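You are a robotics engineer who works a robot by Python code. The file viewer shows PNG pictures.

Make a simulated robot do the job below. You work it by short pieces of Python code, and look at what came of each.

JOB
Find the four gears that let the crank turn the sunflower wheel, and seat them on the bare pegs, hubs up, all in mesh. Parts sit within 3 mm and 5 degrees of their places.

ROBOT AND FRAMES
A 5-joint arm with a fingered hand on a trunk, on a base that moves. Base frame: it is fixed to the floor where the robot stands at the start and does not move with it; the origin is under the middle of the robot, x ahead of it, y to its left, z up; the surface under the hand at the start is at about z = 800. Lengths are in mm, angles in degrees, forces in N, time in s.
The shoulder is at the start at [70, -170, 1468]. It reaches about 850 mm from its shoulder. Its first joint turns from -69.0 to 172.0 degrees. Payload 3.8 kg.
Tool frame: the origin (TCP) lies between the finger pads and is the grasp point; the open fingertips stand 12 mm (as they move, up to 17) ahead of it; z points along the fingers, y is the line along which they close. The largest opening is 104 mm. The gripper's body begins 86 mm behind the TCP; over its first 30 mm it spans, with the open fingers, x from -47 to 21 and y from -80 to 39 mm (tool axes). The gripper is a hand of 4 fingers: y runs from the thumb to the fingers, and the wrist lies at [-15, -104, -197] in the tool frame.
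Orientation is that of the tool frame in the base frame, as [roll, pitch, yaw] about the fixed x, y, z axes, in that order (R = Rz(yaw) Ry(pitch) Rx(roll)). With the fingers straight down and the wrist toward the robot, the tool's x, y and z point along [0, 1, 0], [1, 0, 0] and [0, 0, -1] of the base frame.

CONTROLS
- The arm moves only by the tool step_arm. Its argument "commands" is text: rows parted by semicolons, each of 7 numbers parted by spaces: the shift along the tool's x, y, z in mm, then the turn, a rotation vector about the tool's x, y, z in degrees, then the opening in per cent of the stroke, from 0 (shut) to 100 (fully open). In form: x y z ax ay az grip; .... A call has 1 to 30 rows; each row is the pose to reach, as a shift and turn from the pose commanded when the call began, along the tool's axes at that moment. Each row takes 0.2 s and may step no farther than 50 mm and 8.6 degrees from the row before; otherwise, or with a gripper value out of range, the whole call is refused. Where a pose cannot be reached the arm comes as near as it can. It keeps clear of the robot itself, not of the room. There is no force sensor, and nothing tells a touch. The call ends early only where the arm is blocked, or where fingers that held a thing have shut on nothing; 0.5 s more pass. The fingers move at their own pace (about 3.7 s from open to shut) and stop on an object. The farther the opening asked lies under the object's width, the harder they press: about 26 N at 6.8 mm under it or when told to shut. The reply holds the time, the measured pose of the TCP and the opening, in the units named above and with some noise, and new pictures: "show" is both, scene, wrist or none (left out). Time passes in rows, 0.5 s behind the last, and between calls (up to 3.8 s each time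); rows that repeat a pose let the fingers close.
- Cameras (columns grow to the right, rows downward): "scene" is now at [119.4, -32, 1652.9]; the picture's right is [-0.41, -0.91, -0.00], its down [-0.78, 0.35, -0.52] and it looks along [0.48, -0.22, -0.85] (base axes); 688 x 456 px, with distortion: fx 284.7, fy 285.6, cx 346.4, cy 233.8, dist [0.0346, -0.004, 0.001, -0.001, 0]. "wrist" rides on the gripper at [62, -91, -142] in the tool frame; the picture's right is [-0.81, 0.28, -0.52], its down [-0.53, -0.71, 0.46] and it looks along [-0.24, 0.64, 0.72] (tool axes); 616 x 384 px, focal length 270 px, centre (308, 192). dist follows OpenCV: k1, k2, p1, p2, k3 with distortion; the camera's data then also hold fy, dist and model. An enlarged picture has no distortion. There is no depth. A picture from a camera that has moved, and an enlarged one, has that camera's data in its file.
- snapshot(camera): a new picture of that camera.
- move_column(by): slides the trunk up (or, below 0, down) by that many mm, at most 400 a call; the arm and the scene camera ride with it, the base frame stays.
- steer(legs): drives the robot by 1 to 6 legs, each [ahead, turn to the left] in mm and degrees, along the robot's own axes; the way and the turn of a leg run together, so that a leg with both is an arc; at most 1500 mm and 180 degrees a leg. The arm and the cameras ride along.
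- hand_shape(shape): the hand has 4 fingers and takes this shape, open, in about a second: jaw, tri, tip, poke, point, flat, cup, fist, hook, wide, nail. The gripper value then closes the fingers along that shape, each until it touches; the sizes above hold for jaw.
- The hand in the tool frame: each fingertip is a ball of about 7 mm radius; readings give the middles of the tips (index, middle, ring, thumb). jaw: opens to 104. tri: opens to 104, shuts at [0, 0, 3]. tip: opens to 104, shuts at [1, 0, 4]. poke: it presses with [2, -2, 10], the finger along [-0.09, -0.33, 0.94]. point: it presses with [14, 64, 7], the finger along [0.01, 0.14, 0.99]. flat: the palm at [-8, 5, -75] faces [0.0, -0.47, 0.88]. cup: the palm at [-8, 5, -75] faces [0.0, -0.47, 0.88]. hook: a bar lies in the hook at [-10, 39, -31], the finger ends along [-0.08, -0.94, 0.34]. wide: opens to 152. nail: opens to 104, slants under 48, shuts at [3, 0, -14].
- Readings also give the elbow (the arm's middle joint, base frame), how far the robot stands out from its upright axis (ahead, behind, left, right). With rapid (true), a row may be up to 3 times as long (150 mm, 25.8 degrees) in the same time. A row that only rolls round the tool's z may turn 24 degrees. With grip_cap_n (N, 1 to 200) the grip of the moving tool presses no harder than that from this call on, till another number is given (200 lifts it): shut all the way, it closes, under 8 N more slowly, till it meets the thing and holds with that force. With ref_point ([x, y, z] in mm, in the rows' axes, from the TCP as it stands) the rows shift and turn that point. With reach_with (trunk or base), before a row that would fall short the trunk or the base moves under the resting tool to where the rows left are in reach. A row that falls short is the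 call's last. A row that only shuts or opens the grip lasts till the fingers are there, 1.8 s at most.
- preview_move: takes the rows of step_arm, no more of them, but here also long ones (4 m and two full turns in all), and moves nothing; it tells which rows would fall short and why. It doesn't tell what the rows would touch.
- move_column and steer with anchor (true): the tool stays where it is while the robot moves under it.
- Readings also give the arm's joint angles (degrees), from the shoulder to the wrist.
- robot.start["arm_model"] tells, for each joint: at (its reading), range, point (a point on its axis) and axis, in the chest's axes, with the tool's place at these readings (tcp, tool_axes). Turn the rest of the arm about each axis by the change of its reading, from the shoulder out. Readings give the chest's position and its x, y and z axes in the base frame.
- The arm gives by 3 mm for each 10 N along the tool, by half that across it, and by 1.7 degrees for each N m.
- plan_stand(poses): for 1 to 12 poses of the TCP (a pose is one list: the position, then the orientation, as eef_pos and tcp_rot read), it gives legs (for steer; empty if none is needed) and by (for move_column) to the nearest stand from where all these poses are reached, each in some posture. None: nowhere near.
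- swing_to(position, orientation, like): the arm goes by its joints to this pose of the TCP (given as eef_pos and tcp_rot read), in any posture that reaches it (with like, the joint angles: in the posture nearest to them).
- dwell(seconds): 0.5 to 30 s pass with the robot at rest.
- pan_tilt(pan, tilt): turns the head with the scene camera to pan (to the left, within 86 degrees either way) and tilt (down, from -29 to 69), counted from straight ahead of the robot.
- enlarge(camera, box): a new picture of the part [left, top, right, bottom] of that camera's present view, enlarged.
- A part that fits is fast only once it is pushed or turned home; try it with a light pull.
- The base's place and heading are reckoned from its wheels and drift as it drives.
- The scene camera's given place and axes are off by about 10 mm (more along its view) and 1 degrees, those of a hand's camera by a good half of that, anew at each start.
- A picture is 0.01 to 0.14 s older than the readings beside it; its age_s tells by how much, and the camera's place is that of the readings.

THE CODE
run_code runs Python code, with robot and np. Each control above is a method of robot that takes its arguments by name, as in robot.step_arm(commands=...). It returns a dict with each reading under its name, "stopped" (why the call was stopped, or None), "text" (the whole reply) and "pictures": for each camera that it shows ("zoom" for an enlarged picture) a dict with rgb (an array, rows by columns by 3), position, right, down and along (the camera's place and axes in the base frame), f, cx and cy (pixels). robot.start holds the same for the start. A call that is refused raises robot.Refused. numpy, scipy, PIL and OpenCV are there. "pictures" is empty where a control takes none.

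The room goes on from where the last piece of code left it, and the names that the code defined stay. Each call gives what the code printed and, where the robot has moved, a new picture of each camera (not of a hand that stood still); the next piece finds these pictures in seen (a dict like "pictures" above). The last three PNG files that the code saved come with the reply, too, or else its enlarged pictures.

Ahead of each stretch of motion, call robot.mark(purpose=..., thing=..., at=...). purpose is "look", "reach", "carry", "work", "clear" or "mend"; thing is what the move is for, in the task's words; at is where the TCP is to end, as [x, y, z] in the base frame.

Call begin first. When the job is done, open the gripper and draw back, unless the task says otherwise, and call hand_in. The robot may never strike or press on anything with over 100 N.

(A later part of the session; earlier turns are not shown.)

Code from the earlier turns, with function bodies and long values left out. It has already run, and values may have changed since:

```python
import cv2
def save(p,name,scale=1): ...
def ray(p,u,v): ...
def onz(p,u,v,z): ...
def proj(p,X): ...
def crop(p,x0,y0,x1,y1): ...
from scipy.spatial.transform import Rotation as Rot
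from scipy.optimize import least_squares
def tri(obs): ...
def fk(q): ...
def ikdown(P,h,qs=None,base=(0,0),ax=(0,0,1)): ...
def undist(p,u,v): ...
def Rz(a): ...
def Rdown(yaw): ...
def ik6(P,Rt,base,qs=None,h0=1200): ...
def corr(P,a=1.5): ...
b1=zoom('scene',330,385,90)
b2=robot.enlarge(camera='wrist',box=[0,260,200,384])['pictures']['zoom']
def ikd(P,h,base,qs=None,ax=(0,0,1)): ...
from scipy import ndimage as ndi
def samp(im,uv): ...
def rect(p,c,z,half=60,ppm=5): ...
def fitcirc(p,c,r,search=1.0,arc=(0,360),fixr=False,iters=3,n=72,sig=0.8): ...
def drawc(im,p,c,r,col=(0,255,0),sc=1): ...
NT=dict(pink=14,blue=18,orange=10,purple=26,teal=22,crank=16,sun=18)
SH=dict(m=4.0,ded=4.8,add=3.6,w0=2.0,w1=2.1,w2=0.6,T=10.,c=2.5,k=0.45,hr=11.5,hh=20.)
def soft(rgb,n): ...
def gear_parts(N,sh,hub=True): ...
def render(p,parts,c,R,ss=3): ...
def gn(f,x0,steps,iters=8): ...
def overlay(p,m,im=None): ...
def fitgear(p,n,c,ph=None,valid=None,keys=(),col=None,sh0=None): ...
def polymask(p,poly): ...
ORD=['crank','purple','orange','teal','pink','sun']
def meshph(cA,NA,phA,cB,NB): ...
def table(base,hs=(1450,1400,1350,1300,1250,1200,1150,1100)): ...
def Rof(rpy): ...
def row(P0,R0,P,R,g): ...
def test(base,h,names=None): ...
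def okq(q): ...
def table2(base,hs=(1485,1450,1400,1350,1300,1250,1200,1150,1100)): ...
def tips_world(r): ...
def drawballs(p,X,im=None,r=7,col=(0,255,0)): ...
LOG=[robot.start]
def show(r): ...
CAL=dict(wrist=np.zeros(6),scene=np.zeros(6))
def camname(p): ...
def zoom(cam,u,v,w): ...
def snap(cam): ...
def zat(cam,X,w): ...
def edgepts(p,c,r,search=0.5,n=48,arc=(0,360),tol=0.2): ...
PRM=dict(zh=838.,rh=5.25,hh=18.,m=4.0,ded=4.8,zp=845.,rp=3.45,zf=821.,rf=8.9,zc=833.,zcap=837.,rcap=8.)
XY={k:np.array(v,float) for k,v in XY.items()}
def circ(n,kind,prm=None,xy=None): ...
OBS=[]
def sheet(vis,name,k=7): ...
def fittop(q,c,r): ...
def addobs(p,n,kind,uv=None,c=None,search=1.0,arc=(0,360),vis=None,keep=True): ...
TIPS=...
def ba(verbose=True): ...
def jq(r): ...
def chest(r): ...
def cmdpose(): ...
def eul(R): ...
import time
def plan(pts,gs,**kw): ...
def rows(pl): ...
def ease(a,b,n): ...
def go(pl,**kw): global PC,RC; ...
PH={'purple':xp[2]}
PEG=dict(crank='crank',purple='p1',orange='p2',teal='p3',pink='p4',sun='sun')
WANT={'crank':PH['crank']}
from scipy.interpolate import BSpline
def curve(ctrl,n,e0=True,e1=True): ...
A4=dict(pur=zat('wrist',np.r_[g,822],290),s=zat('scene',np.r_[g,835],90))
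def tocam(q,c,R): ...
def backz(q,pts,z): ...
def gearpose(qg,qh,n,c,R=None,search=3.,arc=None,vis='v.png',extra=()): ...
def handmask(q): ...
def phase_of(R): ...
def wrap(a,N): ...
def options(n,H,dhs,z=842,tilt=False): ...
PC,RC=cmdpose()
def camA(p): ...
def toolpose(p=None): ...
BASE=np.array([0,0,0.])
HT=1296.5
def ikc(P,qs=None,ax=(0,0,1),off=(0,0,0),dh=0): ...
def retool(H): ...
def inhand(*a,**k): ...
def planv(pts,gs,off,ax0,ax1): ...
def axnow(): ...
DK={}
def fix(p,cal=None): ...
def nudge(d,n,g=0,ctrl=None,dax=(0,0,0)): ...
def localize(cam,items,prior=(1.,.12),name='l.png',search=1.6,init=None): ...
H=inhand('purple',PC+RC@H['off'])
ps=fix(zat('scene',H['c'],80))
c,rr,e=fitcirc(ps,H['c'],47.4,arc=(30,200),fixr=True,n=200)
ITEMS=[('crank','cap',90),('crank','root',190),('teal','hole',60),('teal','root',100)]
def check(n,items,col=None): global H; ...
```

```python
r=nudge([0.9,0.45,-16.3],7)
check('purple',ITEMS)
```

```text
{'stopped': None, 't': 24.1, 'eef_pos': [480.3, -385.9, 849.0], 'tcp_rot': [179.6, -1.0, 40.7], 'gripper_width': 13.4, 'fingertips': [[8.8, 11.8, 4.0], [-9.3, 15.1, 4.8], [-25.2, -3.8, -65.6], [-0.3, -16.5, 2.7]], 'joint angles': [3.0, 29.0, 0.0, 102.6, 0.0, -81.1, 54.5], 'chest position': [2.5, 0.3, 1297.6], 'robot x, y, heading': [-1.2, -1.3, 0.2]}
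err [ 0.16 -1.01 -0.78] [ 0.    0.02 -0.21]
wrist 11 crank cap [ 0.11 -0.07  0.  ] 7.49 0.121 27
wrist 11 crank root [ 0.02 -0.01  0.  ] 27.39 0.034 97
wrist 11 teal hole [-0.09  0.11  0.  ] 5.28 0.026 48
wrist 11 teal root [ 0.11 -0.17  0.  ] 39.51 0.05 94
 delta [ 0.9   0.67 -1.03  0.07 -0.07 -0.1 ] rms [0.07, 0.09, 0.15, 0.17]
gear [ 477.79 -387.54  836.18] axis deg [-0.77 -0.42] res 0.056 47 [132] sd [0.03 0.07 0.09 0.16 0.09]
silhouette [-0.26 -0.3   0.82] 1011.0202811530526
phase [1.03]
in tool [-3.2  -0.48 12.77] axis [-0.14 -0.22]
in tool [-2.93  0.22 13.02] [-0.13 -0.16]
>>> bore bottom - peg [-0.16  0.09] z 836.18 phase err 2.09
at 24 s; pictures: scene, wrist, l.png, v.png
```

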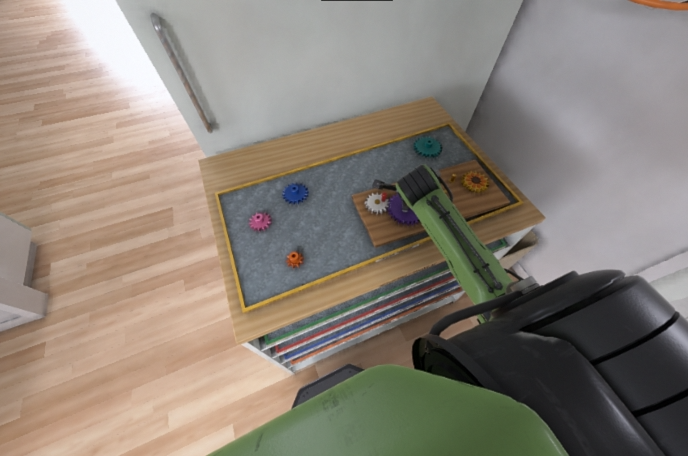

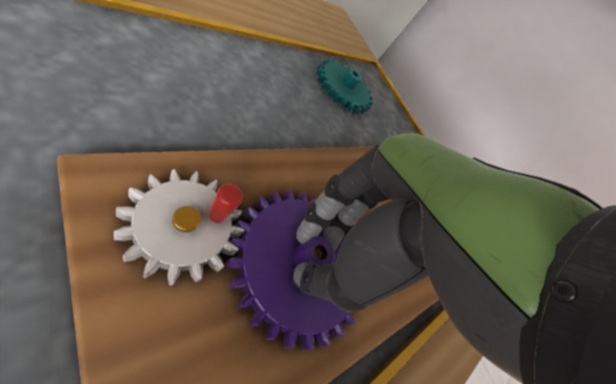

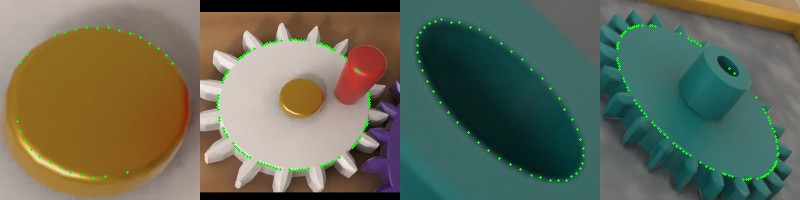

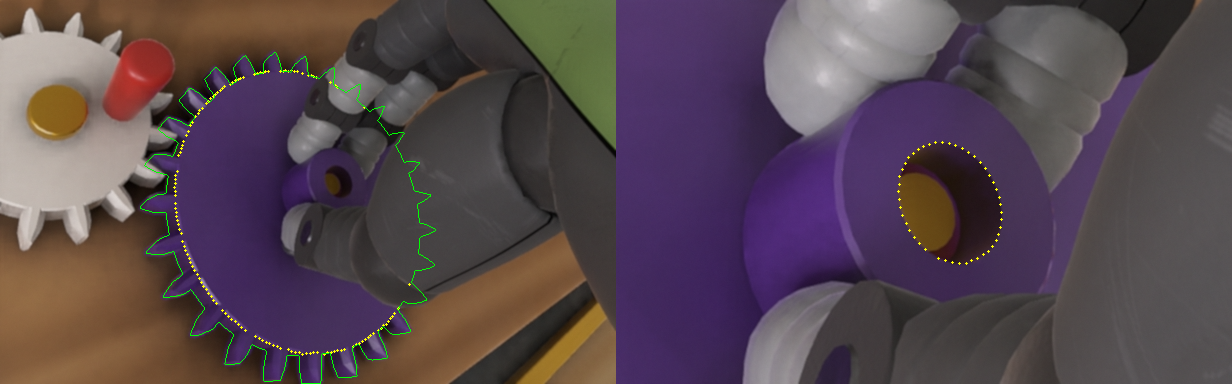

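```python
b1['cam']='scene';b1['k']=0;b2['cam']='wrist';b2['k']=0
print('cab foot',[onz(fix(b1),u,v,0)[:2] for u,v in [(113,168),(455,2)]],[onz(fix(b2),u,v,0)[:2] for u,v in [(0,48),(610,340)]])
print('cab top',[onz(fix(b2),u,v,795)[:2] for u,v in [(235,2),(612,205)]])
print('base corners',[onz(fix(b1),u,v,120)[:2] for u,v in [(168,262),(470,108)]])
PK=dict(teal=np.r_[XY['teal'],833],orange=np.r_[XY['orange'],833],pink=np.r_[XY['pink'],833])
PL={n:np.r_[XY[PEG[n]],853] for n in PK}
for b in [(28,2,7.5),(28,2,8.5),(32,0,0)]: table2(b,hs=(1480,1450,1425,1400,1375,1350,1300,1200,1170,1140,1110))
print({n:(WANT[n]-PH[n])%(360/NT[n])-np.arange(6)*360/NT[n] for n in PK})
```

```text
cab foot [array([339.39, 127.75]), array([ 337.48, -125.94])] [array([332.92,  -9.3 ]), array([ 306.17, -668.04])]
cab top [array([ 319.75, -328.22]), array([ 311.95, -473.69])]
base corners [array([260.12, 103.09]), array([ 260.5 , -101.85])]
BASE (28, 2, 7.5)
 teal   pick  1200:31(42,15,-50) 1170:28(43,27,-60) 1140:26(43,33,-66) 1110:26(44,37,-71) 
 teal   put   1480:29(35,54,-42) 1450:20(36,62,-55) 1425:8(37,66,-67) 1400:-10(37,65,-82) 
 orange pick  1480:103(-5,79,-36) 1450:104(-5,87,-43) 1425:104(-6,93,-48) 1400:104(-6,99,-53) 1375:105(-6,104,-58) 1350:105(-7,109,-63) 1300:106(-7,118,-73) 
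 orange put   1480:43(31,57,-39) 1450:37(33,66,-49) 1425:32(34,72,-58) 1400:26(36,77,-67) 1375:18(36,81,-76) 1350:10(37,84,-85) 1300:-9(37,85,-103) 
 pink   pick  1480:107(-6,32,-24) 1450:107(-6,48,-34) 1425:107(-6,57,-41) 1400:108(-7,64,-47) 1375:108(-7,71,-53) 1350:109(-7,76,-58) 1300:110(-8,85,-68) 
 pink   put   1450:18(37,30,-40) 1425:10(38,40,-52) 1400:1(39,45,-63) 1375:-8(40,47,-72) 1350:-17(41,48,-81) 1300:-32(42,48,-94) 1200:-47(46,52,-114) 
BASE (28, 2, 8.5)
 teal   pick  1200:30(43,17,-51) 1170:26(44,27,-61) 1140:24(44,33,-67) 1110:24(45,37,-72) 
 teal   put   1480:28(35,54,-43) 1450:16(37,62,-57) 1425:1(37,64,-71) 1400:-50(34,34,-91) 
 orange pick  1480:103(-4,80,-36) 1450:104(-4,88,-43) 1425:104(-5,94,-48) 1400:104(-5,99,-53) 1375:105(-5,105,-58) 1350:105(-6,110,-63) 1300:106(-6,119,-73) 1200:108(-7,133,-96) 1170:109(-7,136,-103) 1140:109(-7,139,-110) 
 orange put   1480:42(32,57,-40) 1450:36(34,66,-50) 1425:30(35,72,-59) 1400:23(36,77,-68) 1375:14(37,80,-78) 1350:4(37,82,-88) 1300:-25(37,77,-110) 
 pink   pick  1480:106(-5,34,-25) 1450:107(-5,49,-35) 1425:107(-5,58,-41) 1400:107(-6,65,-47) 1375:108(-6,72,-53) 1350:108(-6,77,-58) 1300:109(-7,86,-68) 1200:111(-7,99,-86) 1170:111(-8,102,-91) 1140:111(-8,104,-97) 1110:112(-8,106,-101) 
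 pink   put   1450:16(37,30,-41) 1425:7(39,38,-54) 1400:-3(39,43,-64) 1375:-13(40,44,-74) 1350:-22(41,44,-82) 1300:-37(43,43,-95) 1200:-53(47,47,-114) 
BASE (32, 0, 0)
 teal   pick  1170:37(34,23,-55) 1140:36(35,30,-62) 1110:35(36,35,-67) 
 teal   put   1480:37(30,53,-38) 1450:33(31,62,-47) 1425:29(33,69,-55) 1400:24(34,74,-63) 1375:18(35,79,-71) 1350:12(36,82,-79) 1300:-0(37,87,-95) 
 orange pick  
 orange put   1480:48(25,55,-37) 1450:45(27,65,-46) 1425:42(28,71,-52) 1400:39(29,77,-59) 1375:36(31,82,-66) 1350:32(32,86,-72) 1300:24(34,93,-85) 1200:11(36,102,-108) 1170:9(37,103,-114) 
 pink   pick  
 pink   put   1450:29(32,31,-35) 1425:25(33,43,-45) 1400:20(34,51,-54) 1375:16(36,57,-62) 1350:11(37,61,-69) 1300:2(38,68,-83) 1200:-10(42,76,-103) 1170:-11(43,78,-108) 1140:-12(44,79,-112) 1110:-11(45,81,-115) 
{'teal': array([ 15.06,  -1.3 , -17.67, -34.03, -50.4 , -66.76]), 'orange': array([  34.12,   -1.88,  -37.88,  -73.88, -109.88, -145.88]), 'pink': array([   4.17,  -21.54,  -47.26,  -72.97,  -98.69, -124.4 ])}
at 24 s; pictures: none, as the robot has not moved
```

```python
def poseq(q):
    p,R,_=fk(q);A=Rz(BASE[2]);U,_,Vt=np.linalg.svd(A@R);return A@p+[BASE[0],BASE[1],HT],U@Vt
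def qnow(): return ikc(PC,ax=axnow())[2]
def jpath(Q,n,gs):
    C=np.array(Q,float);k=min(2,len(C)-1);m=len(C);t=np.r_[[0]*k,np.linspace(0,1,m-k+1),[1]*k]
    qq=BSpline(t,C,k)(np.linspace(0,1,200));PR=[poseq(q) for q in qq]
    dl=[np.linalg.norm(b[0]-a[0])+2.5*np.degrees(Rot.from_matrix(a[1].T@b[1]).magnitude()) for a,b in zip(PR,PR[1:])]
    L=np.r_[0,np.cumsum(dl)];s=np.linspace(0,1,n+1)[1:];s=s*s*(3-2*s)
    qs=np.stack([np.interp(s*L[-1],L,qq[:,i]) for i in range(5)],1)
    return [(*poseq(q),g,q) for q,g in zip(qs,np.broadcast_to(gs,n))]
def desc(pl):
    for p,R,g,q in pl: print(p,eul(R).round(1),round(float(g)),None if q is None else q.round(0))
qt,y,e,_=ikd(np.r_[XY['teal'],872],1150,(27,2,8),qs=[60,40,35,-65,30]);print(qt,y,e)
seat=planv([PC+[0,0,-.8]],0,(0,0,0),axnow(),axnow())
pl=seat+[(seat[0][0],seat[0][1],42,seat[0][3])]+jpath([seat[0][3],ikc(PC+[0,0,25],ax=axnow())[2],ikc(PC+[15,-12,65])[2],qt],16,42)
desc(pl);print(robot.preview_move(commands=rows(pl))['text'])
```

```text
[ 57.19  44.66  36.07 -71.19  39.29] 25.12663045745775 8.999999723258309e-06
[ 480.14 -384.89  848.98] [179.6  -1.   41. ] 0 [  3.  29. 103. -81.  54.]
[ 480.14 -384.89  848.98] [179.6  -1.   41. ] 42 [  3.  29. 103. -81.  54.]
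[ 480.34 -384.96  852.89] [179.6  -1.   40.6] 42 [  3.  29. 103. -82.  54.]
[ 481.28 -385.56  863.88] [179.6  -1.   39.3] 42 [  4.  29. 104. -85.  55.]
[ 484.15 -387.83  880.64] [179.7  -0.8  37.4] 42 [  6.  30. 105. -89.  56.]
[ 492.57 -395.94  899.14] [179.6  -0.2  35.2] 42 [  9.  30. 105. -92.  56.]
[ 509.34 -417.87  909.06] [178.9   0.5  33.7] 42 [ 13.  31. 100. -92.  55.]
[ 526.71 -444.26  919.23] [178.2   1.2  32.2] 42 [ 18.  33.  94. -90.  53.]
[ 542.93 -473.77  930.86] [177.5   1.7  30.6] 42 [ 22.  34.  88. -89.  52.]
[ 556.68 -505.31  943.94] [177.    2.1  28.7] 42 [ 27.  35.  81. -87.  50.]
[ 566.95 -537.64  957.97] [176.7   2.3  26.8] 42 [ 32.  37.  74. -84.  48.]
[ 573.16 -569.39  972.17] [176.7   2.3  24.8] 42 [ 37.  38.  67. -82.  47.]
[ 575.24 -599.14  985.59] [177.    2.   22.8] 42 [ 42.  40.  59. -79.  45.]
[ 573.73 -625.46  997.34] [177.5   1.6  21. ] 42 [ 46.  41.  52. -77.  43.]
[ 569.73 -647.12 1006.71] [178.3   1.1  19.5] 42 [ 51.  43.  46. -75.  42.]
[ 564.79 -663.18 1013.34] [179.1   0.6  18.2] 42 [ 54.  44.  41. -73.  40.]
[ 560.71 -673.09 1017.22] [179.8   0.2  17.4] 42 [ 56.  44.  37. -72.  40.]
[ 559.09 -676.49 1018.5 ] [-180.     0.    17.1] 42 [ 57.  45.  36. -71.  39.]
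every row is in reach
fingertips at the last pose, as now bent (base frame): [[571.0, -685.0, 1014.0], [555.0, -694.0, 1014.0], [534.0, -680.0, 1084.0], [554.0, -661.0, 1015.0]]
at 24 s; pictures: scene, wrist
```

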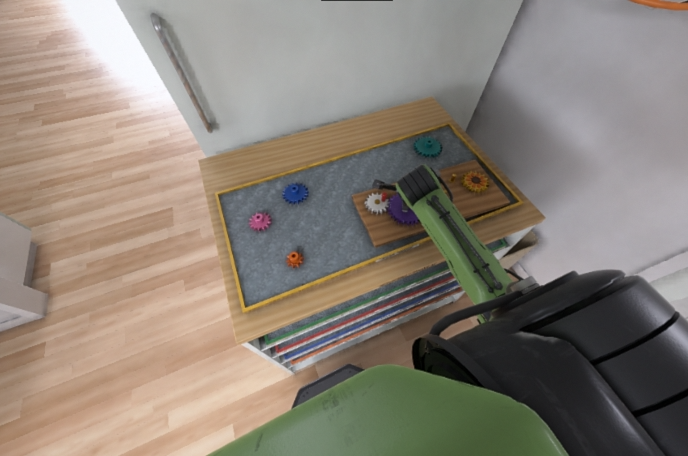

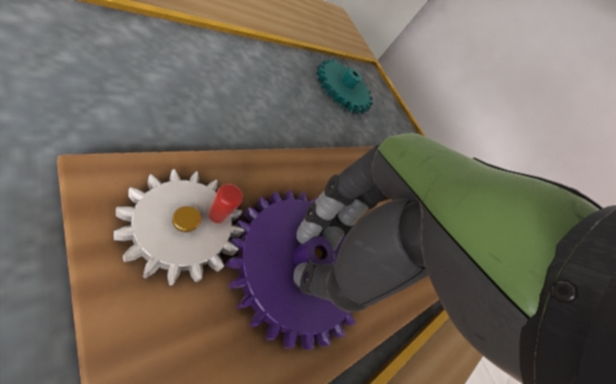

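```python
robot.mark(purpose='clear',thing='purple gear',at=pl[1][0].round(1).tolist())
r=go(pl[:2]);rest=pl[2:]
check('purple',ITEMS)
```

```text
{'stopped': None, 't': 25.7, 'eef_pos': [480.0, -385.8, 848.1], 'tcp_rot': [179.8, -1.0, 40.7], 'gripper_width': 44.2, 'fingertips': [[9.1, 29.4, 4.4], [-8.3, 28.8, 4.1], [-25.3, -6.4, -55.2], [0.9, -31.0, 3.3]], 'joint angles': [3.1, 28.9, 0.0, 102.4, 0.0, -81.0, 54.4], 'chest position': [-0.2, -0.1, 1297.5], 'robot x, y, heading': [-1.2, -1.3, 0.2]}
err [-0.14 -0.91 -0.88] [ 0.15  0.15 -0.3 ]
wrist 12 crank cap [ 0.06 -0.16  0.  ] 7.49 1.199 21
wrist 12 crank root [ 0.07 -0.02  0.  ] 27.43 0.031 100
wrist 12 teal hole [-0.11  0.08  0.  ] 5.27 0.024 48
wrist 12 teal root [-0.01  0.    0.  ] 39.49 0.064 94
 delta [ 0.51  1.65 -1.36  0.12 -0.09 -0.2 ] rms [0.07, 0.1, 0.1, 0.18]
gear [ 477.65 -387.51  836.03] axis deg [-0.07  0.08] res 0.062 48 [128] sd [0.03 0.07 0.1  0.08 0.1 ]
silhouette [-0.24 -0.37  0.51] 5277.002943708143
phase [0.72]
in tool [-3.11 -0.28 12.01] axis [-1.   -0.09]
in tool [-2.66 -0.66 12.51] [-1.02 -0.15]
>>> bore bottom - peg [-0.43  0.03] z 836.03 phase err 1.79
at 26 s; pictures: scene, wrist, l.png, v.png
```

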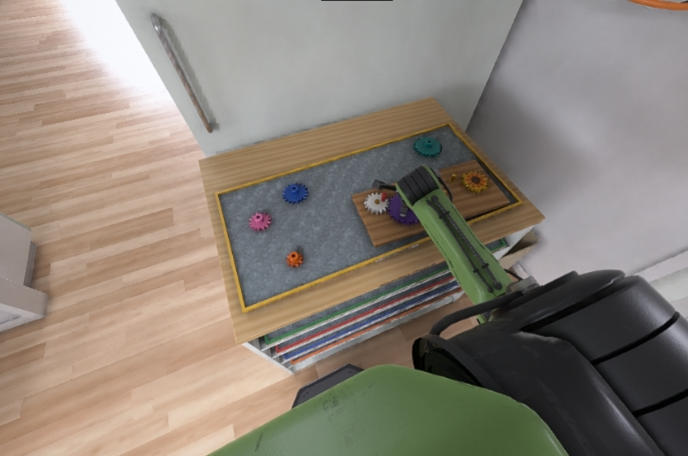

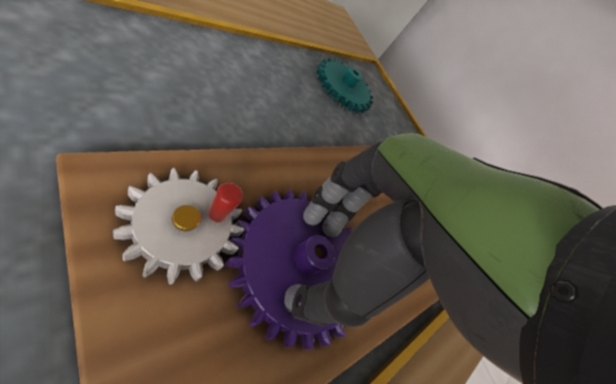

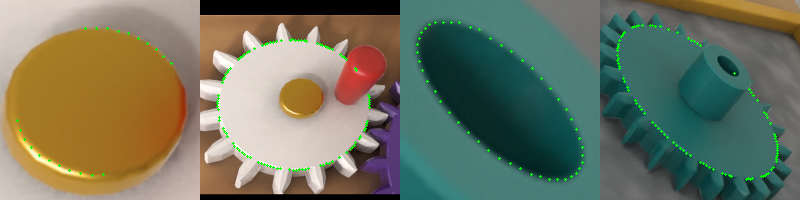

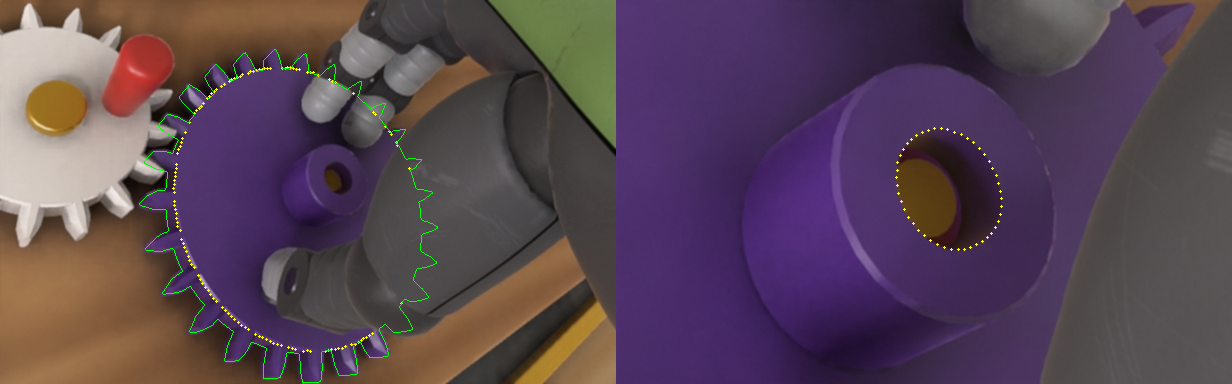

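```python
OBS[:]=[o for o in OBS if not(o[2]=='cap' and o[0]['k']>=8)]
robot.mark(purpose='reach',thing='teal gear',at=[675,-590,833])
r=go(rest);print(r['stands out'],r['elbow'])
Z4=zat('scene',np.r_[XY['p1']+[20,20],835],110);save(Z4,'a.png')
```

```text
{'stopped': None, 't': 29.2, 'eef_pos': [559.6, -678.3, 1017.1], 'tcp_rot': [179.9, 0.1, 17.5], 'gripper_width': 42.9, 'fingertips': [[9.1, 29.4, 4.4], [-8.3, 28.8, 4.1], [-25.3, -6.4, -55.2], [0.6, -30.0, 2.6]], 'joint angles': [57.0, 44.6, 0.0, 35.9, 0.0, -70.8, 39.1], 'chest position': [-0.1, -0.3, 1297.5], 'robot x, y, heading': [-1.2, -1.3, 0.2]}
err [ 0.51 -1.81 -1.4 ] [-0.13  0.07  0.37]
[604.0, 272.0, 309.0, 744.0] [288.4, -410.8, 1190.3]
at 29 s; pictures: scene, wrist, a.png
```

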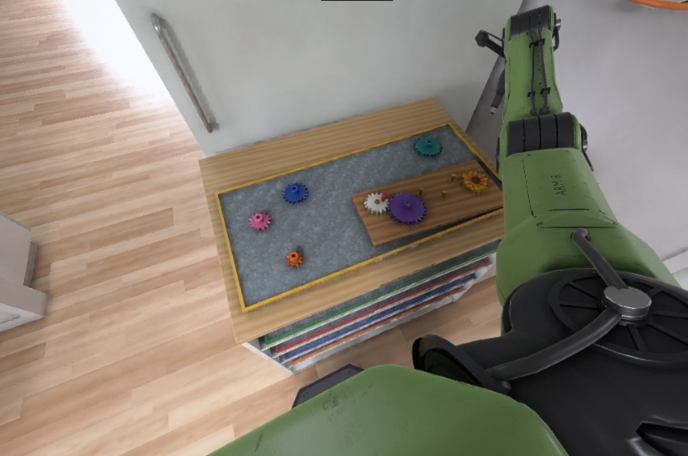

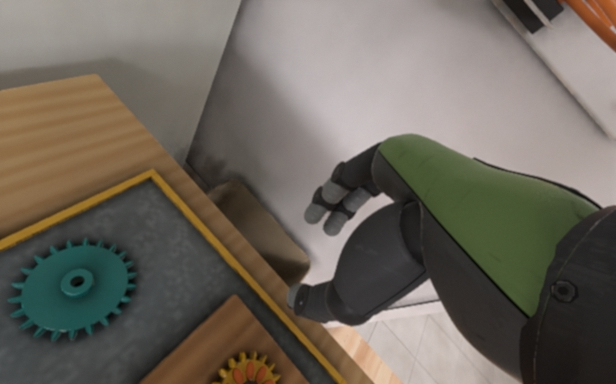

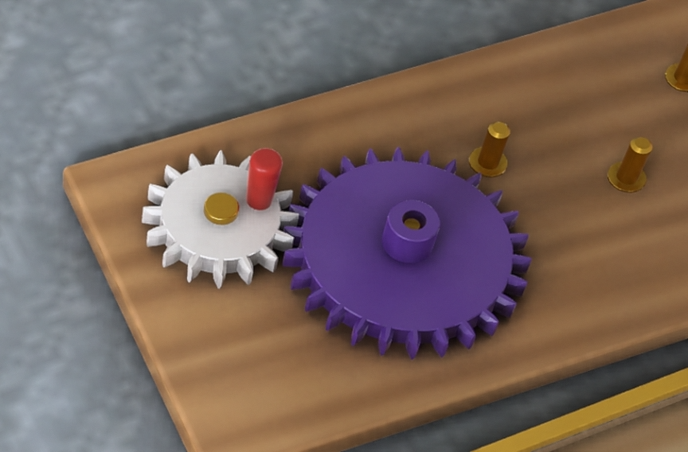

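```python
PRM['zs']=835.8;XY['purple@s']=np.array([477.7,-387.5])
def circ(n,kind,prm=None,xy=None):
    P=prm or PRM;xy=(xy or XY)[n];g=n.split('@')[0]
    zd=P['zs'] if n.endswith('@s') else P['zc'] if g in('crank','sun') else P['zh']-P['hh']
    if kind=='hole': z,r=zd+P['hh'],P['rh']
    elif kind=='root': z,r=zd,P['m']*NT[g]/2-P['ded']
    elif kind=='top': z,r=P['zp'],P['rp']
    elif kind=='fl': z,r=P['zf'],P['rf']
    elif kind=='cap': z,r=P['zcap'],P['rcap']
    return np.r_[xy,z],r
localize('scene',[('crank','root',75),('teal','hole',60),('teal','root',70),('orange','hole',60),('pink','hole',60),('blue','hole',60),('p2','top',60),('p3','top',60),('p4','top',60)],name='m.png')
vis=[]
for n,k,w in (('purple@s','hole',60),('purple@s','root',80),('sun','root',60),('p2','fl',60),('p3','fl',60),('p4','fl',60)): addobs(zat('scene',circ(n,k)[0],w),n,k,vis=vis)
sheet(vis,'a.png',6)
localize('wrist',[('teal','hole',80),('teal','root',210)])
def ba(verbose=True):
    ns=sorted({o[1] for o in OBS});ks=sorted({(o[0]['cam'],o[0]['k']) for o in OBS});pk=list(PRM)
    x0=np.r_[CAL['wrist'],CAL['scene'],[PRM[k] for k in pk],np.ravel([XY[n] for n in ns]),np.zeros(6*len(ks))]
    def un(x):
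        i=12+len(pk);j=i+2*len(ns)
        return dict(wrist=x[:6],scene=x[6:12]),dict(zip(pk,x[12:i])),dict(zip(ns,x[i:j].reshape(-1,2))),dict(zip(ks,x[j:].reshape(-1,6)))
    def f(x,parts=False):
        cal,prm,xy,dk=un(x);R=[]
        for p,n,kind,pts in OBS:
            q=fix(p,cal[p['cam']]+dk[(p['cam'],p['k'])]);c,r=circ(n,kind,prm,xy)
            R.append((np.linalg.norm(backz(q,pts,c[2])-c,axis=1)-r)/(0.5 if p['cam']=='wrist' else 0.7)/(1 if kind in('hole','top') else 2))
        for p,X,uv,s in TIPS:
            q=fix(p,cal[p['cam']]);R.append((proj(q,X)-uv)/p['f']*((X-q['position'])@q['along'])/s)
        if parts: return R
        R+=[x[:6]/[5,5,7,.5,.5,.5],x[6:12]/[8,8,12,1,1,1],(x[12:12+len(pk)]-x0[12:12+len(pk)])/50]+[v/(np.repeat([.8,.08],3) if k[0]=='wrist' else np.repeat([.3,.02],3)) for k,v in dk.items()]
        return np.concatenate(R)
    s=least_squares(f,x0,x_scale='jac',max_nfev=5);cal,prm,xy,dk=un(s.x)
    CAL.update(cal);PRM.update(prm);XY.update(xy);DK.clear();DK.update(dk)
    print(cal);print({k:round(float(v),2) for k,v in prm.items()});print(xy);print(dk)
    R=f(s.x,True);print([(o[0]['cam'][0],o[0]['k'],o[1],o[2],round(float(np.sqrt((r**2).mean())),2)) for o,r in zip(OBS,R) if np.sqrt((r**2).mean())>.17])
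t=time.time();ba();print(time.time()-t)
print([np.linalg.norm(XY[PEG[a]]-XY[PEG[b]]).round(2) for a,b in zip(ORD,ORD[1:])])
```

```text
scene 13 crank root [ 0.03 -0.01  0.  ] 27.35 0.043 93
scene 13 teal hole [-0.01 -0.    0.  ] 5.3 0.027 47
scene 13 teal root [0.02 0.03 0.  ] 39.41 0.044 107
scene 13 orange hole [-0.03  0.03  0.  ] 5.29 0.024 48
scene 13 pink hole [ 0.11 -0.02  0.  ] 5.28 0.022 48
scene 13 blue hole [-0.13  0.01  0.  ] 5.3 0.023 48
scene 13 p2 top [ 0.06 -0.05  0.  ] 3.46 0.023 46
scene 13 p3 top [-0.09  0.03  0.  ] 3.45 0.041 47
scene 13 p4 top [-0.08 -0.    0.  ] 3.48 0.043 40
 delta [-0.08  0.   -0.08 -0.    0.01 -0.01] rms [0.1, 0.07, 0.11, 0.05, 0.08, 0.11, 0.08, 0.1, 0.09]
scene 13 purple@s hole [-0.14  0.05  0.  ] 5.27 0.032 48
scene 13 purple@s root [-0.13  0.22  0.  ] 47.29 0.058 105
scene 13 sun root [ 0.29 -0.61  0.  ] 31.4 0.039 111
scene 13 p2 fl [-0.18  0.21  0.  ] 8.88 0.043 36
scene 13 p3 fl [-0.18  0.09  0.  ] 8.94 0.033 37
scene 13 p4 fl [0.01 0.05 0.  ] 8.88 0.053 36
wrist 13 teal hole [-0.06 -0.06  0.  ] 5.31 0.017 48
wrist 13 teal root [0.02 0.04 0.  ] 39.4 0.048 105
 delta [-0.62 -0.23  1.21  0.04  0.06  0.01] rms [0.07, 0.11]
{'wrist': array([-2.82, -9.11, -3.99, -0.49, -0.21, -0.37]), 'scene': array([ 1.57, -1.01,  2.05, -0.5 ,  0.32,  0.47])}
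{'zh': 834.87, 'rh': 5.28, 'hh': 17.46, 'm': 4.0, 'ded': 4.63, 'zp': 848.03, 'rp': 3.43, 'zf': 823.8, 'rf': 8.87, 'zc': 834.37, 'zcap': 838.79, 'rcap': 7.39, 'zs': 833.84}
{'blue': array([ 676.46, -124.82]), 'crank': array([ 530.11, -320.69]), 'orange': array([469.84, -49.74]), 'p1': array([ 479.15, -388.16]), 'p2': array([ 509.74, -453.83]), 'p3': array([ 474.57, -507.87]), 'p4': array([ 514.01, -568.69]), 'pink': array([622.14,  -2.11]), 'purple': array([ 680.51, -371.38]), 'purple@2': array([ 679.81, -462.51]), 'purple@s': array([ 479.22, -388.56]), 'sun': array([ 477.1 , -621.68]), 'teal': array([ 674.87, -591.01])}
{('scene', 0): array([ 0.02, -0.05,  0.15, -0.  , -0.  ,  0.01]), ('scene', 3): array([-0.04,  0.  , -0.05, -0.  , -0.  ,  0.  ]), ('scene', 5): array([ 0.03, -0.06, -0.02,  0.  ,  0.  , -0.  ]), ('scene', 8): array([ 0.04,  0.04, -0.03,  0.  , -0.  ,  0.  ]), ('scene', 9): array([ 0.  ,  0.05, -0.02, -0.  ,  0.  , -0.  ]), ('scene', 13): array([-0.04,  0.04, -0.02, -0.  ,  0.  , -0.  ]), ('wrist', 0): array([-0.29,  0.33,  0.52, -0.04, -0.02,  0.04]), ('wrist', 2): array([-0.12,  0.04, -0.13, -0.  ,  0.01, -0.01]), ('wrist', 3): array([ 0.48, -0.87,  0.44,  0.04,  0.03, -0.01]), ('wrist', 5): array([-0.11,  0.08, -0.33, -0.  , -0.  ,  0.  ]), ('wrist', 8): array([ 0.36,  0.05,  0.36, -0.01,  0.01, -0.  ]), ('wrist', 9): array([ 0.03,  0.87, -0.83, -0.03,  0.02, -0.  ]), ('wrist', 10): array([ 0.01, -1.11, -0.01, -0.02,  0.01,  0.06]), ('wrist', 11): array([ 0.11, -0.14, -0.27, -0.  , -0.03, -0.02]), ('wrist', 12): array([-0.28,  0.79, -0.59,  0.05, -0.06, -0.1 ]), ('wrist', 13): array([-0.17, -0.33,  0.76,  0.03,  0.03,  0.01])}
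[('s', 0, 'teal', 'hole', 0.17), ('w', 0, 'p2', 'top', 0.23), ('s', 0, 'p2', 'fl', 0.23), ('s', 0, 'p3', 'fl', 0.2)]
3.179863214492798
[np.float64(84.55), np.float64(72.44), np.float64(64.48), np.float64(72.49), np.float64(64.58)]
at 29 s; pictures: m.png, a.png, l.png
```

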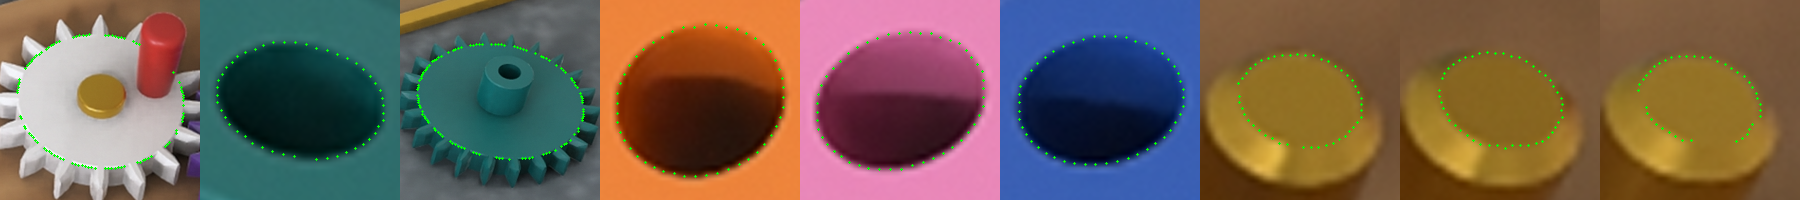

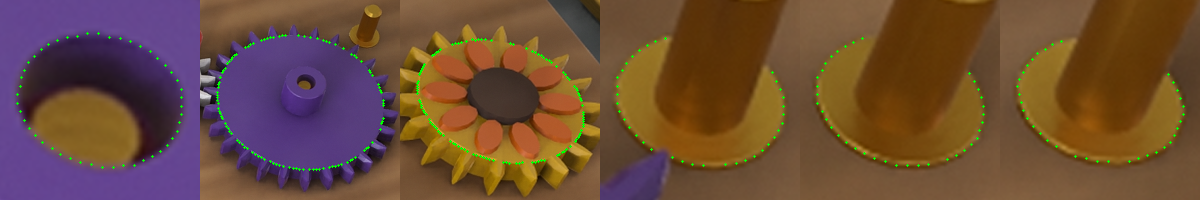

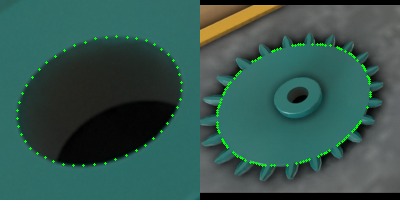

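```python
def phase_fit(p,n,c,col=None,avoid=(),valid=None,R=None):
    q=fix(p);R=np.eye(3) if R is None else R;lg=tocam(q,np.array(c,float),R);parts=gear_parts(NT[n],SH,n not in('crank','sun'));M=soft(q['rgb'],col or n)
    roi=ndi.binary_dilation(render(lg,parts,np.zeros(3),np.eye(3))>.5,iterations=20)
    if valid is not None: roi&=valid
    for a in avoid:
        t=np.linspace(0,2*np.pi,40);C=np.c_[np.cos(t),np.sin(t),0*t]*a[3]
        roi&=render(q,[np.r_[C,C-[0,0,a[4]]]],np.array(a[:3]),np.eye(3),1)<.5
    phs=np.linspace(0,360/NT[n],12,endpoint=False);ph=phs[np.argmin([((render(lg,parts,np.zeros(3),Rz(a),1)-M)[roi]**2).sum() for a in phs])]
    x,e=gn(lambda x:cv2.GaussianBlur((render(lg,parts,np.zeros(3),Rz(x[0]))-M)*roi,(0,0),1.5)[roi],[ph],[8/NT[n]])
    return x[0]%(360/NT[n]),overlay(q,render(lg,parts,np.zeros(3),Rz(x[0])))
ims=[]
for n,f_,av in (('crank','crank',[(*(XY['crank']+[-1.6,-19.1]),868,9,33)]),('purple','purple@s',[(*XY['crank'],834.4,36,10)]),('sun','sun',[]),('teal','teal',[]),('orange','orange',[]),('pink','pink',[])):
    c=circ(f_,'root')[0];PH[n],im=phase_fit(zat('scene',c,75),n,c,avoid=av);ims.append(im[56:396,130:560])
sheet(ims,'a.png',3);WANT={'crank':PH['crank']}
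for a,b in zip(ORD,ORD[1:]): WANT[b]=meshph(XY[PEG[a]],NT[a],WANT[a],XY[PEG[b]],NT[b])
print({k:round(float(v),2) for k,v in PH.items()},{k:round(float(v),2) for k,v in WANT.items()})
c,R,_=gearpose(fix(H['pg']),fix(H['ph']),'purple',circ('purple@s','root')[0]);print('bias seated',c-circ('purple@s','root')[0])
c,R,_=gearpose(fix(A4['pur']),fix(A4['hub']),'purple',circ('purple@2','root')[0]);print('bias tray',c-circ('purple@2','root')[0])
r=show(robot.steer(legs=[[27,8]]));print(r['text'])
```

```text
{'purple': 0.67, 'pink': 4.1, 'orange': 5.11, 'teal': 9.15, 'crank': 16.9, 'sun': 1.4} {'crank': 16.9, 'purple': 12.8, 'orange': 2.62, 'teal': 8.01, 'pink': 7.89, 'sun': 1.89}
gear [ 478.81 -387.93  834.92] axis deg [-0.09 -0.26] res 0.07 48 [126] sd [0.03 0.07 0.1  0.09 0.1 ]
bias seated [-0.41  0.63  1.08]
gear [ 679.81 -462.46  817.46] axis deg [ 0.02 -0.03] res 0.042 48 [125] sd [0.03 0.06 0.09 0.1  0.1 ]
bias tray [-0.    0.05  0.05]
{'stopped': None, 't': 30.9, 'eef_pos': [677.4, -590.2, 1016.5], 'tcp_rot': [179.9, 0.0, 25.6], 'gripper_width': 42.9, 'fingertips': [[9.1, 29.4, 4.4], [-8.3, 28.8, 4.1], [-25.3, -6.4, -55.2], [0.6, -30.0, 2.6]], 'joint angles': [57.0, 44.6, 0.0, 36.1, 0.0, -70.8, 39.2], 'chest position': [26.9, 1.1, 1296.6], 'robot x, y, heading': [27.1, 2.3, 8.2]}
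t: 30.9
eef_pos: [677.4, -590.2, 1016.5]
tcp_rot: [179.9, 0.0, 25.6]
gripper_width: 42.9
shape: tri
fingertips: [[9.1, 29.4, 4.4], [-8.3, 28.8, 4.1], [-25.3, -6.4, -55.2], [0.6, -30.0, 2.6]]
joint angles: [57.0, 44.6, 0.0, 36.1, 0.0, -70.8, 39.2]
elbow: [369.6, -363.4, 1189.9]
trunk travel left (down, up): [-750.0, 190.0]
robot x, y, heading: [27.1, 2.3, 8.2]
stands out: [603.0, 272.0, 309.0, 744.0]
chest position: [26.9, 1.1, 1296.6]
chest axes: [[0.9899, 0.1415, 0.0006], [-0.1415, 0.9899, 0.0006], [-0.0005, -0.0007, 1.0]]
head pan, tilt: [-24.4, 58.5]
at 31 s; pictures: scene, wrist, a.png
```

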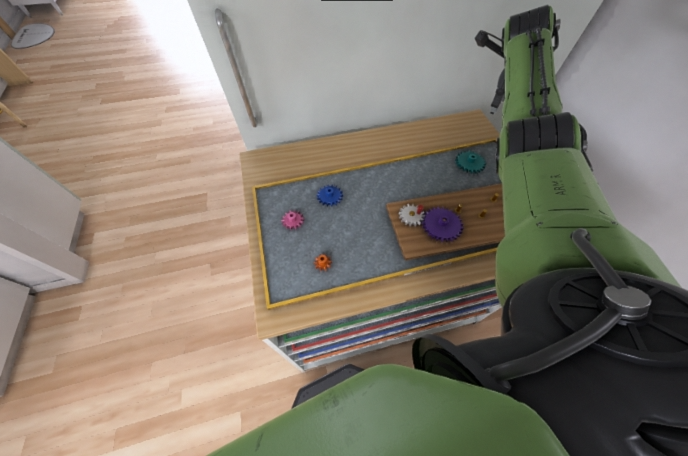

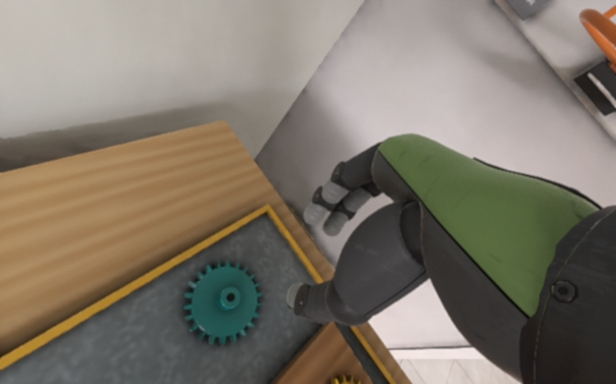

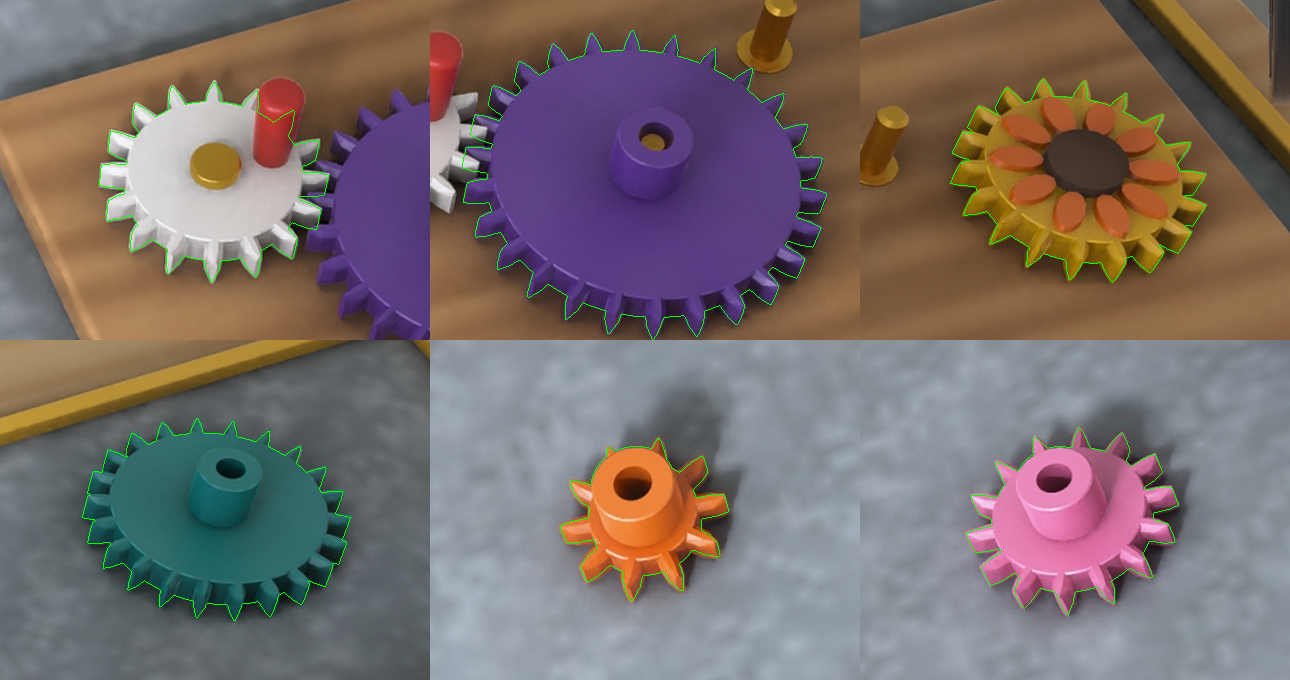

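```python
Pold,Rold=PC.copy(),RC.copy();PC,RC=cmdpose();dy=eul(RC)[2]-eul(Rold)[2];print(PC,eul(RC),dy,PC-Rz(dy)@Pold,PC-Rz(8.135)@Pold)
def findhole(p,c0):
    im=rect(fix(p),c0,c0[2],13,5).astype(np.float32).sum(2);ke=cv2.getStructuringElement(cv2.MORPH_ELLIPSE,(51,51)).astype(np.float32)
    s=cv2.filter2D(im,-1,ke)[25:-25,25:-25];i,j=np.unravel_index(s.argmin(),s.shape);return c0+np.array([13-(i+25)/5,13-(j+25)/5,0])
vis=[];A=[];B=[]
for n in ('pink','blue','orange','teal'):
    c0=circ(n,'hole')[0];p=zat('scene',c0,60);c=addobs(p,n,'hole',c=findhole(p,c0),vis=vis,keep=False);A.append(c0);B.append(c)
def rigid(A,B):
    A=np.array(A);B=np.array(B);s=least_squares(lambda x:(A@Rz(x[2]).T+[x[0],x[1],0]-B)[:,:2].ravel(),np.zeros(3));print('rigid',s.x,s.fun);return s.x
x=rigid(A,B)
for n,k in (('purple@s','hole'),('p2','top'),('p3','top'),('crank','root')):
    c0=circ(n,k)[0];p=zat('scene',c0,65);c=addobs(p,n,k,c=Rz(x[2])@c0+[x[0],x[1],0],vis=vis,keep=False);A.append(c0);B.append(c)
xr=rigid(A,B);sheet(vis,'a.png',8)
c0=Rz(xr[2])@circ('teal','hole')[0]+[xr[0],xr[1],0];p=zat('wrist',c0,70);print(c0,addobs(p,'teal','hole',c=findhole(p,c0),keep=False))
```

```text
[ 676.74 -588.89 1017.47] [179.83   0.07  25.55] 8.42625558603903 [24.56 -1.63 -1.03] [27.56  1.67 -1.03]
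scene 14 pink hole [0.39 1.5  0.  ] 5.29 0.022 48
scene 14 blue hole [0.72 1.63 0.  ] 5.29 0.023 48
scene 14 orange hole [0.51 1.16 0.  ] 5.3 0.023 48
scene 14 teal hole [1.98 1.59 0.  ] 5.27 0.027 48
rigid [ 0.39 -0.15  0.15] [ 0.01 -0.    0.    0.02  0.01 -0.06 -0.02  0.05]
scene 14 purple@s hole [1.32 1.05 0.  ] 5.28 0.037 47
scene 14 p2 top [1.51 1.41 0.  ] 3.41 0.038 46
scene 14 p3 top [1.71 1.21 0.  ] 3.44 0.043 42
scene 14 crank root [1.23 1.22 0.  ] 27.36 0.034 104
rigid [ 0.39 -0.07  0.15] [ 0.01  0.02 -0.01  0.03  0.01 -0.03 -0.08  0.06  0.07  0.11  0.04 -0.18 -0.02 -0.07 -0.02  0.06]
wrist 14 teal hole [ 3.18  1.53 -0.  ] 5.31 0.015 48
[ 676.77 -589.36  834.87] [ 678.05 -589.48  834.87]
at 31 s; pictures: scene, wrist, a.png
```

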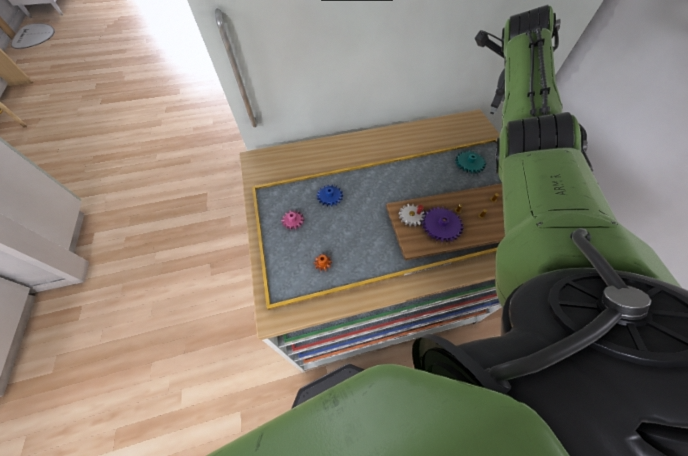

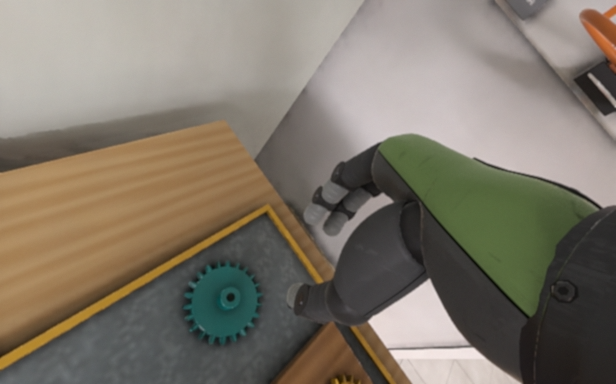

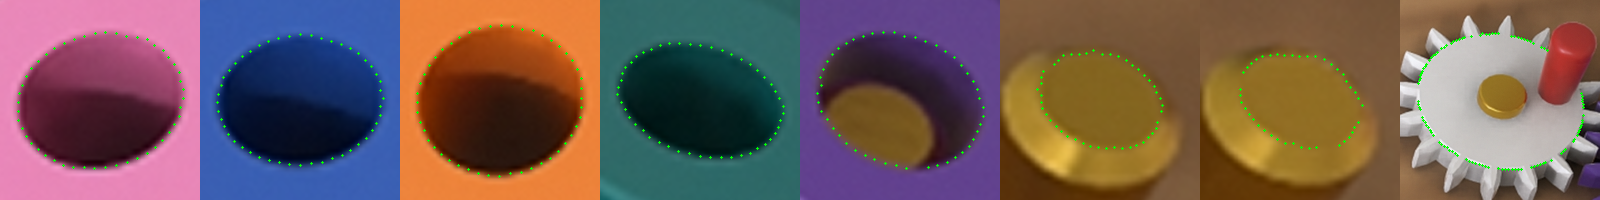

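```python
OBS_OLD=list(OBS);OBS.clear()
for n in XY: XY[n]=(Rz(xr[2])@np.r_[XY[n],0])[:2]+xr[:2]
for D in (PH,WANT):
    for n in D: D[n]+=xr[2]
BASE=np.array([27.4,1.6,8.135]);HT=1296.4
def column(by):
    global HT,PC,RC
    z0=snap('scene')['position'][2]
    r=show(robot.move_column(by=by));HT=snap('scene')['position'][2]-184.7;PC,RC=cmdpose()
    print('HT',HT,z0-184.7+by,r['trunk travel left (down, up)'],'cmd',PC,eul(RC),'model yaw',eul(ikc(PC,ax=axnow())[1])[2]);return r
r=column(-146)
c0=circ('teal','hole')[0];p=zat('wrist',c0,80);c=addobs(p,'teal','hole',c=findhole(p,c0),keep=False);print(c)
save(p,'a.png')
```

```text
{'stopped': None, 't': 33.2, 'eef_pos': [677.2, -588.4, 870.6], 'tcp_rot': [179.8, 0.0, 25.6], 'gripper_width': 42.9, 'fingertips': [[9.1, 29.4, 4.4], [-8.3, 28.8, 4.1], [-25.3, -6.4, -55.2], [0.6, -30.0, 2.6]], 'joint angles': [57.0, 44.6, 0.0, 35.9, 0.0, -70.7, 39.2], 'chest position': [27.9, 1.8, 1150.6], 'robot x, y, heading': [27.1, 2.3, 8.2]}
HT 1151.5 1151.0 [-604.0, 336.0] cmd [ 676.74 -588.89  871.47] [179.83   0.07  25.55] model yaw 25.414756718034834
wrist 15 teal hole [-0.42 -0.57  0.  ] 5.32 0.002 48
[ 676.35 -589.93  834.87]
at 33 s; pictures: scene, wrist, a.png
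```

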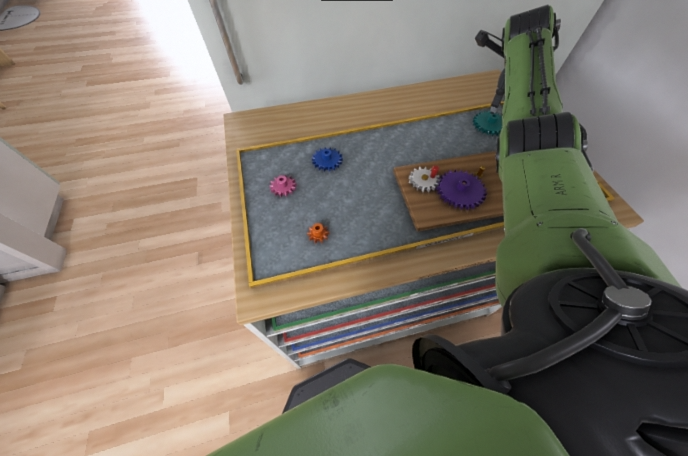

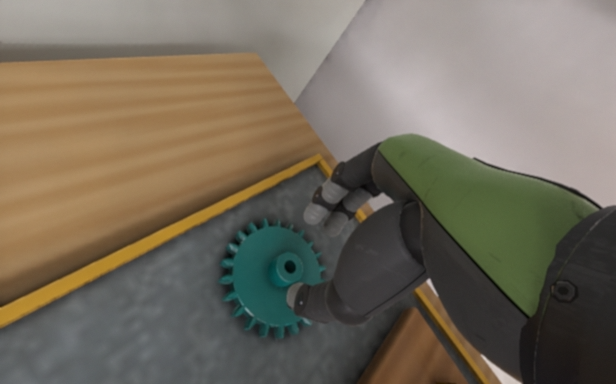

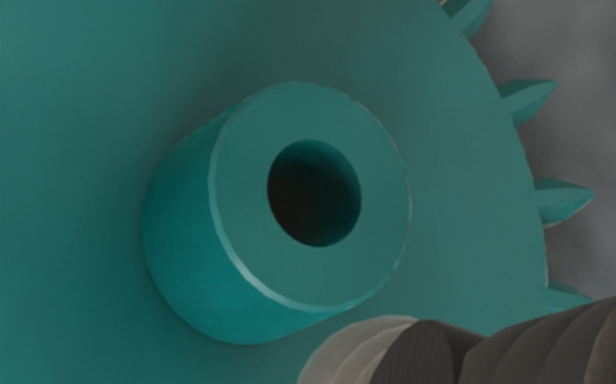

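```python
HT=1150.6;OFF=np.array([-.8,.3,0]);g=(XY['teal']+c[:2])/2;a=PC+RC@OFF
pl=planv(curve([a,np.r_[g,860],np.r_[g,832.3]],7),42,OFF,axnow(),(0,0,1));print(pl[-1][3])
r=go(pl)
p=zat('wrist',c0,80);c=addobs(p,'teal','hole',c=findhole(p,c0),keep=False);P,Rt=toolpose(p);print('hub in tool',Rt.T@(c-P))
```

```text
[ 56.19  43.51  29.96 -63.91  39.57]
{'stopped': None, 't': 35.1, 'eef_pos': [677.5, -589.2, 831.3], 'tcp_rot': [179.9, 0.0, 26.6], 'gripper_width': 42.9, 'fingertips': [[9.1, 29.4, 4.4], [-8.3, 28.8, 4.1], [-25.3, -6.4, -55.2], [0.6, -30.0, 2.6]], 'joint angles': [56.2, 43.4, 0.0, 29.7, 0.0, -63.5, 39.5], 'chest position': [28.2, 1.7, 1150.5], 'robot x, y, heading': [27.1, 2.3, 8.2]}
err [ 0.36 -0.18 -1.  ] [-0.09 -0.04  0.15]
wrist 16 teal hole [ 0.44 -0.83  0.  ] 5.33 0.004 48
hub in tool [-1.26  0.65 -3.35]
at 35 s; pictures: scene, wrist, 428_zoom.png
```

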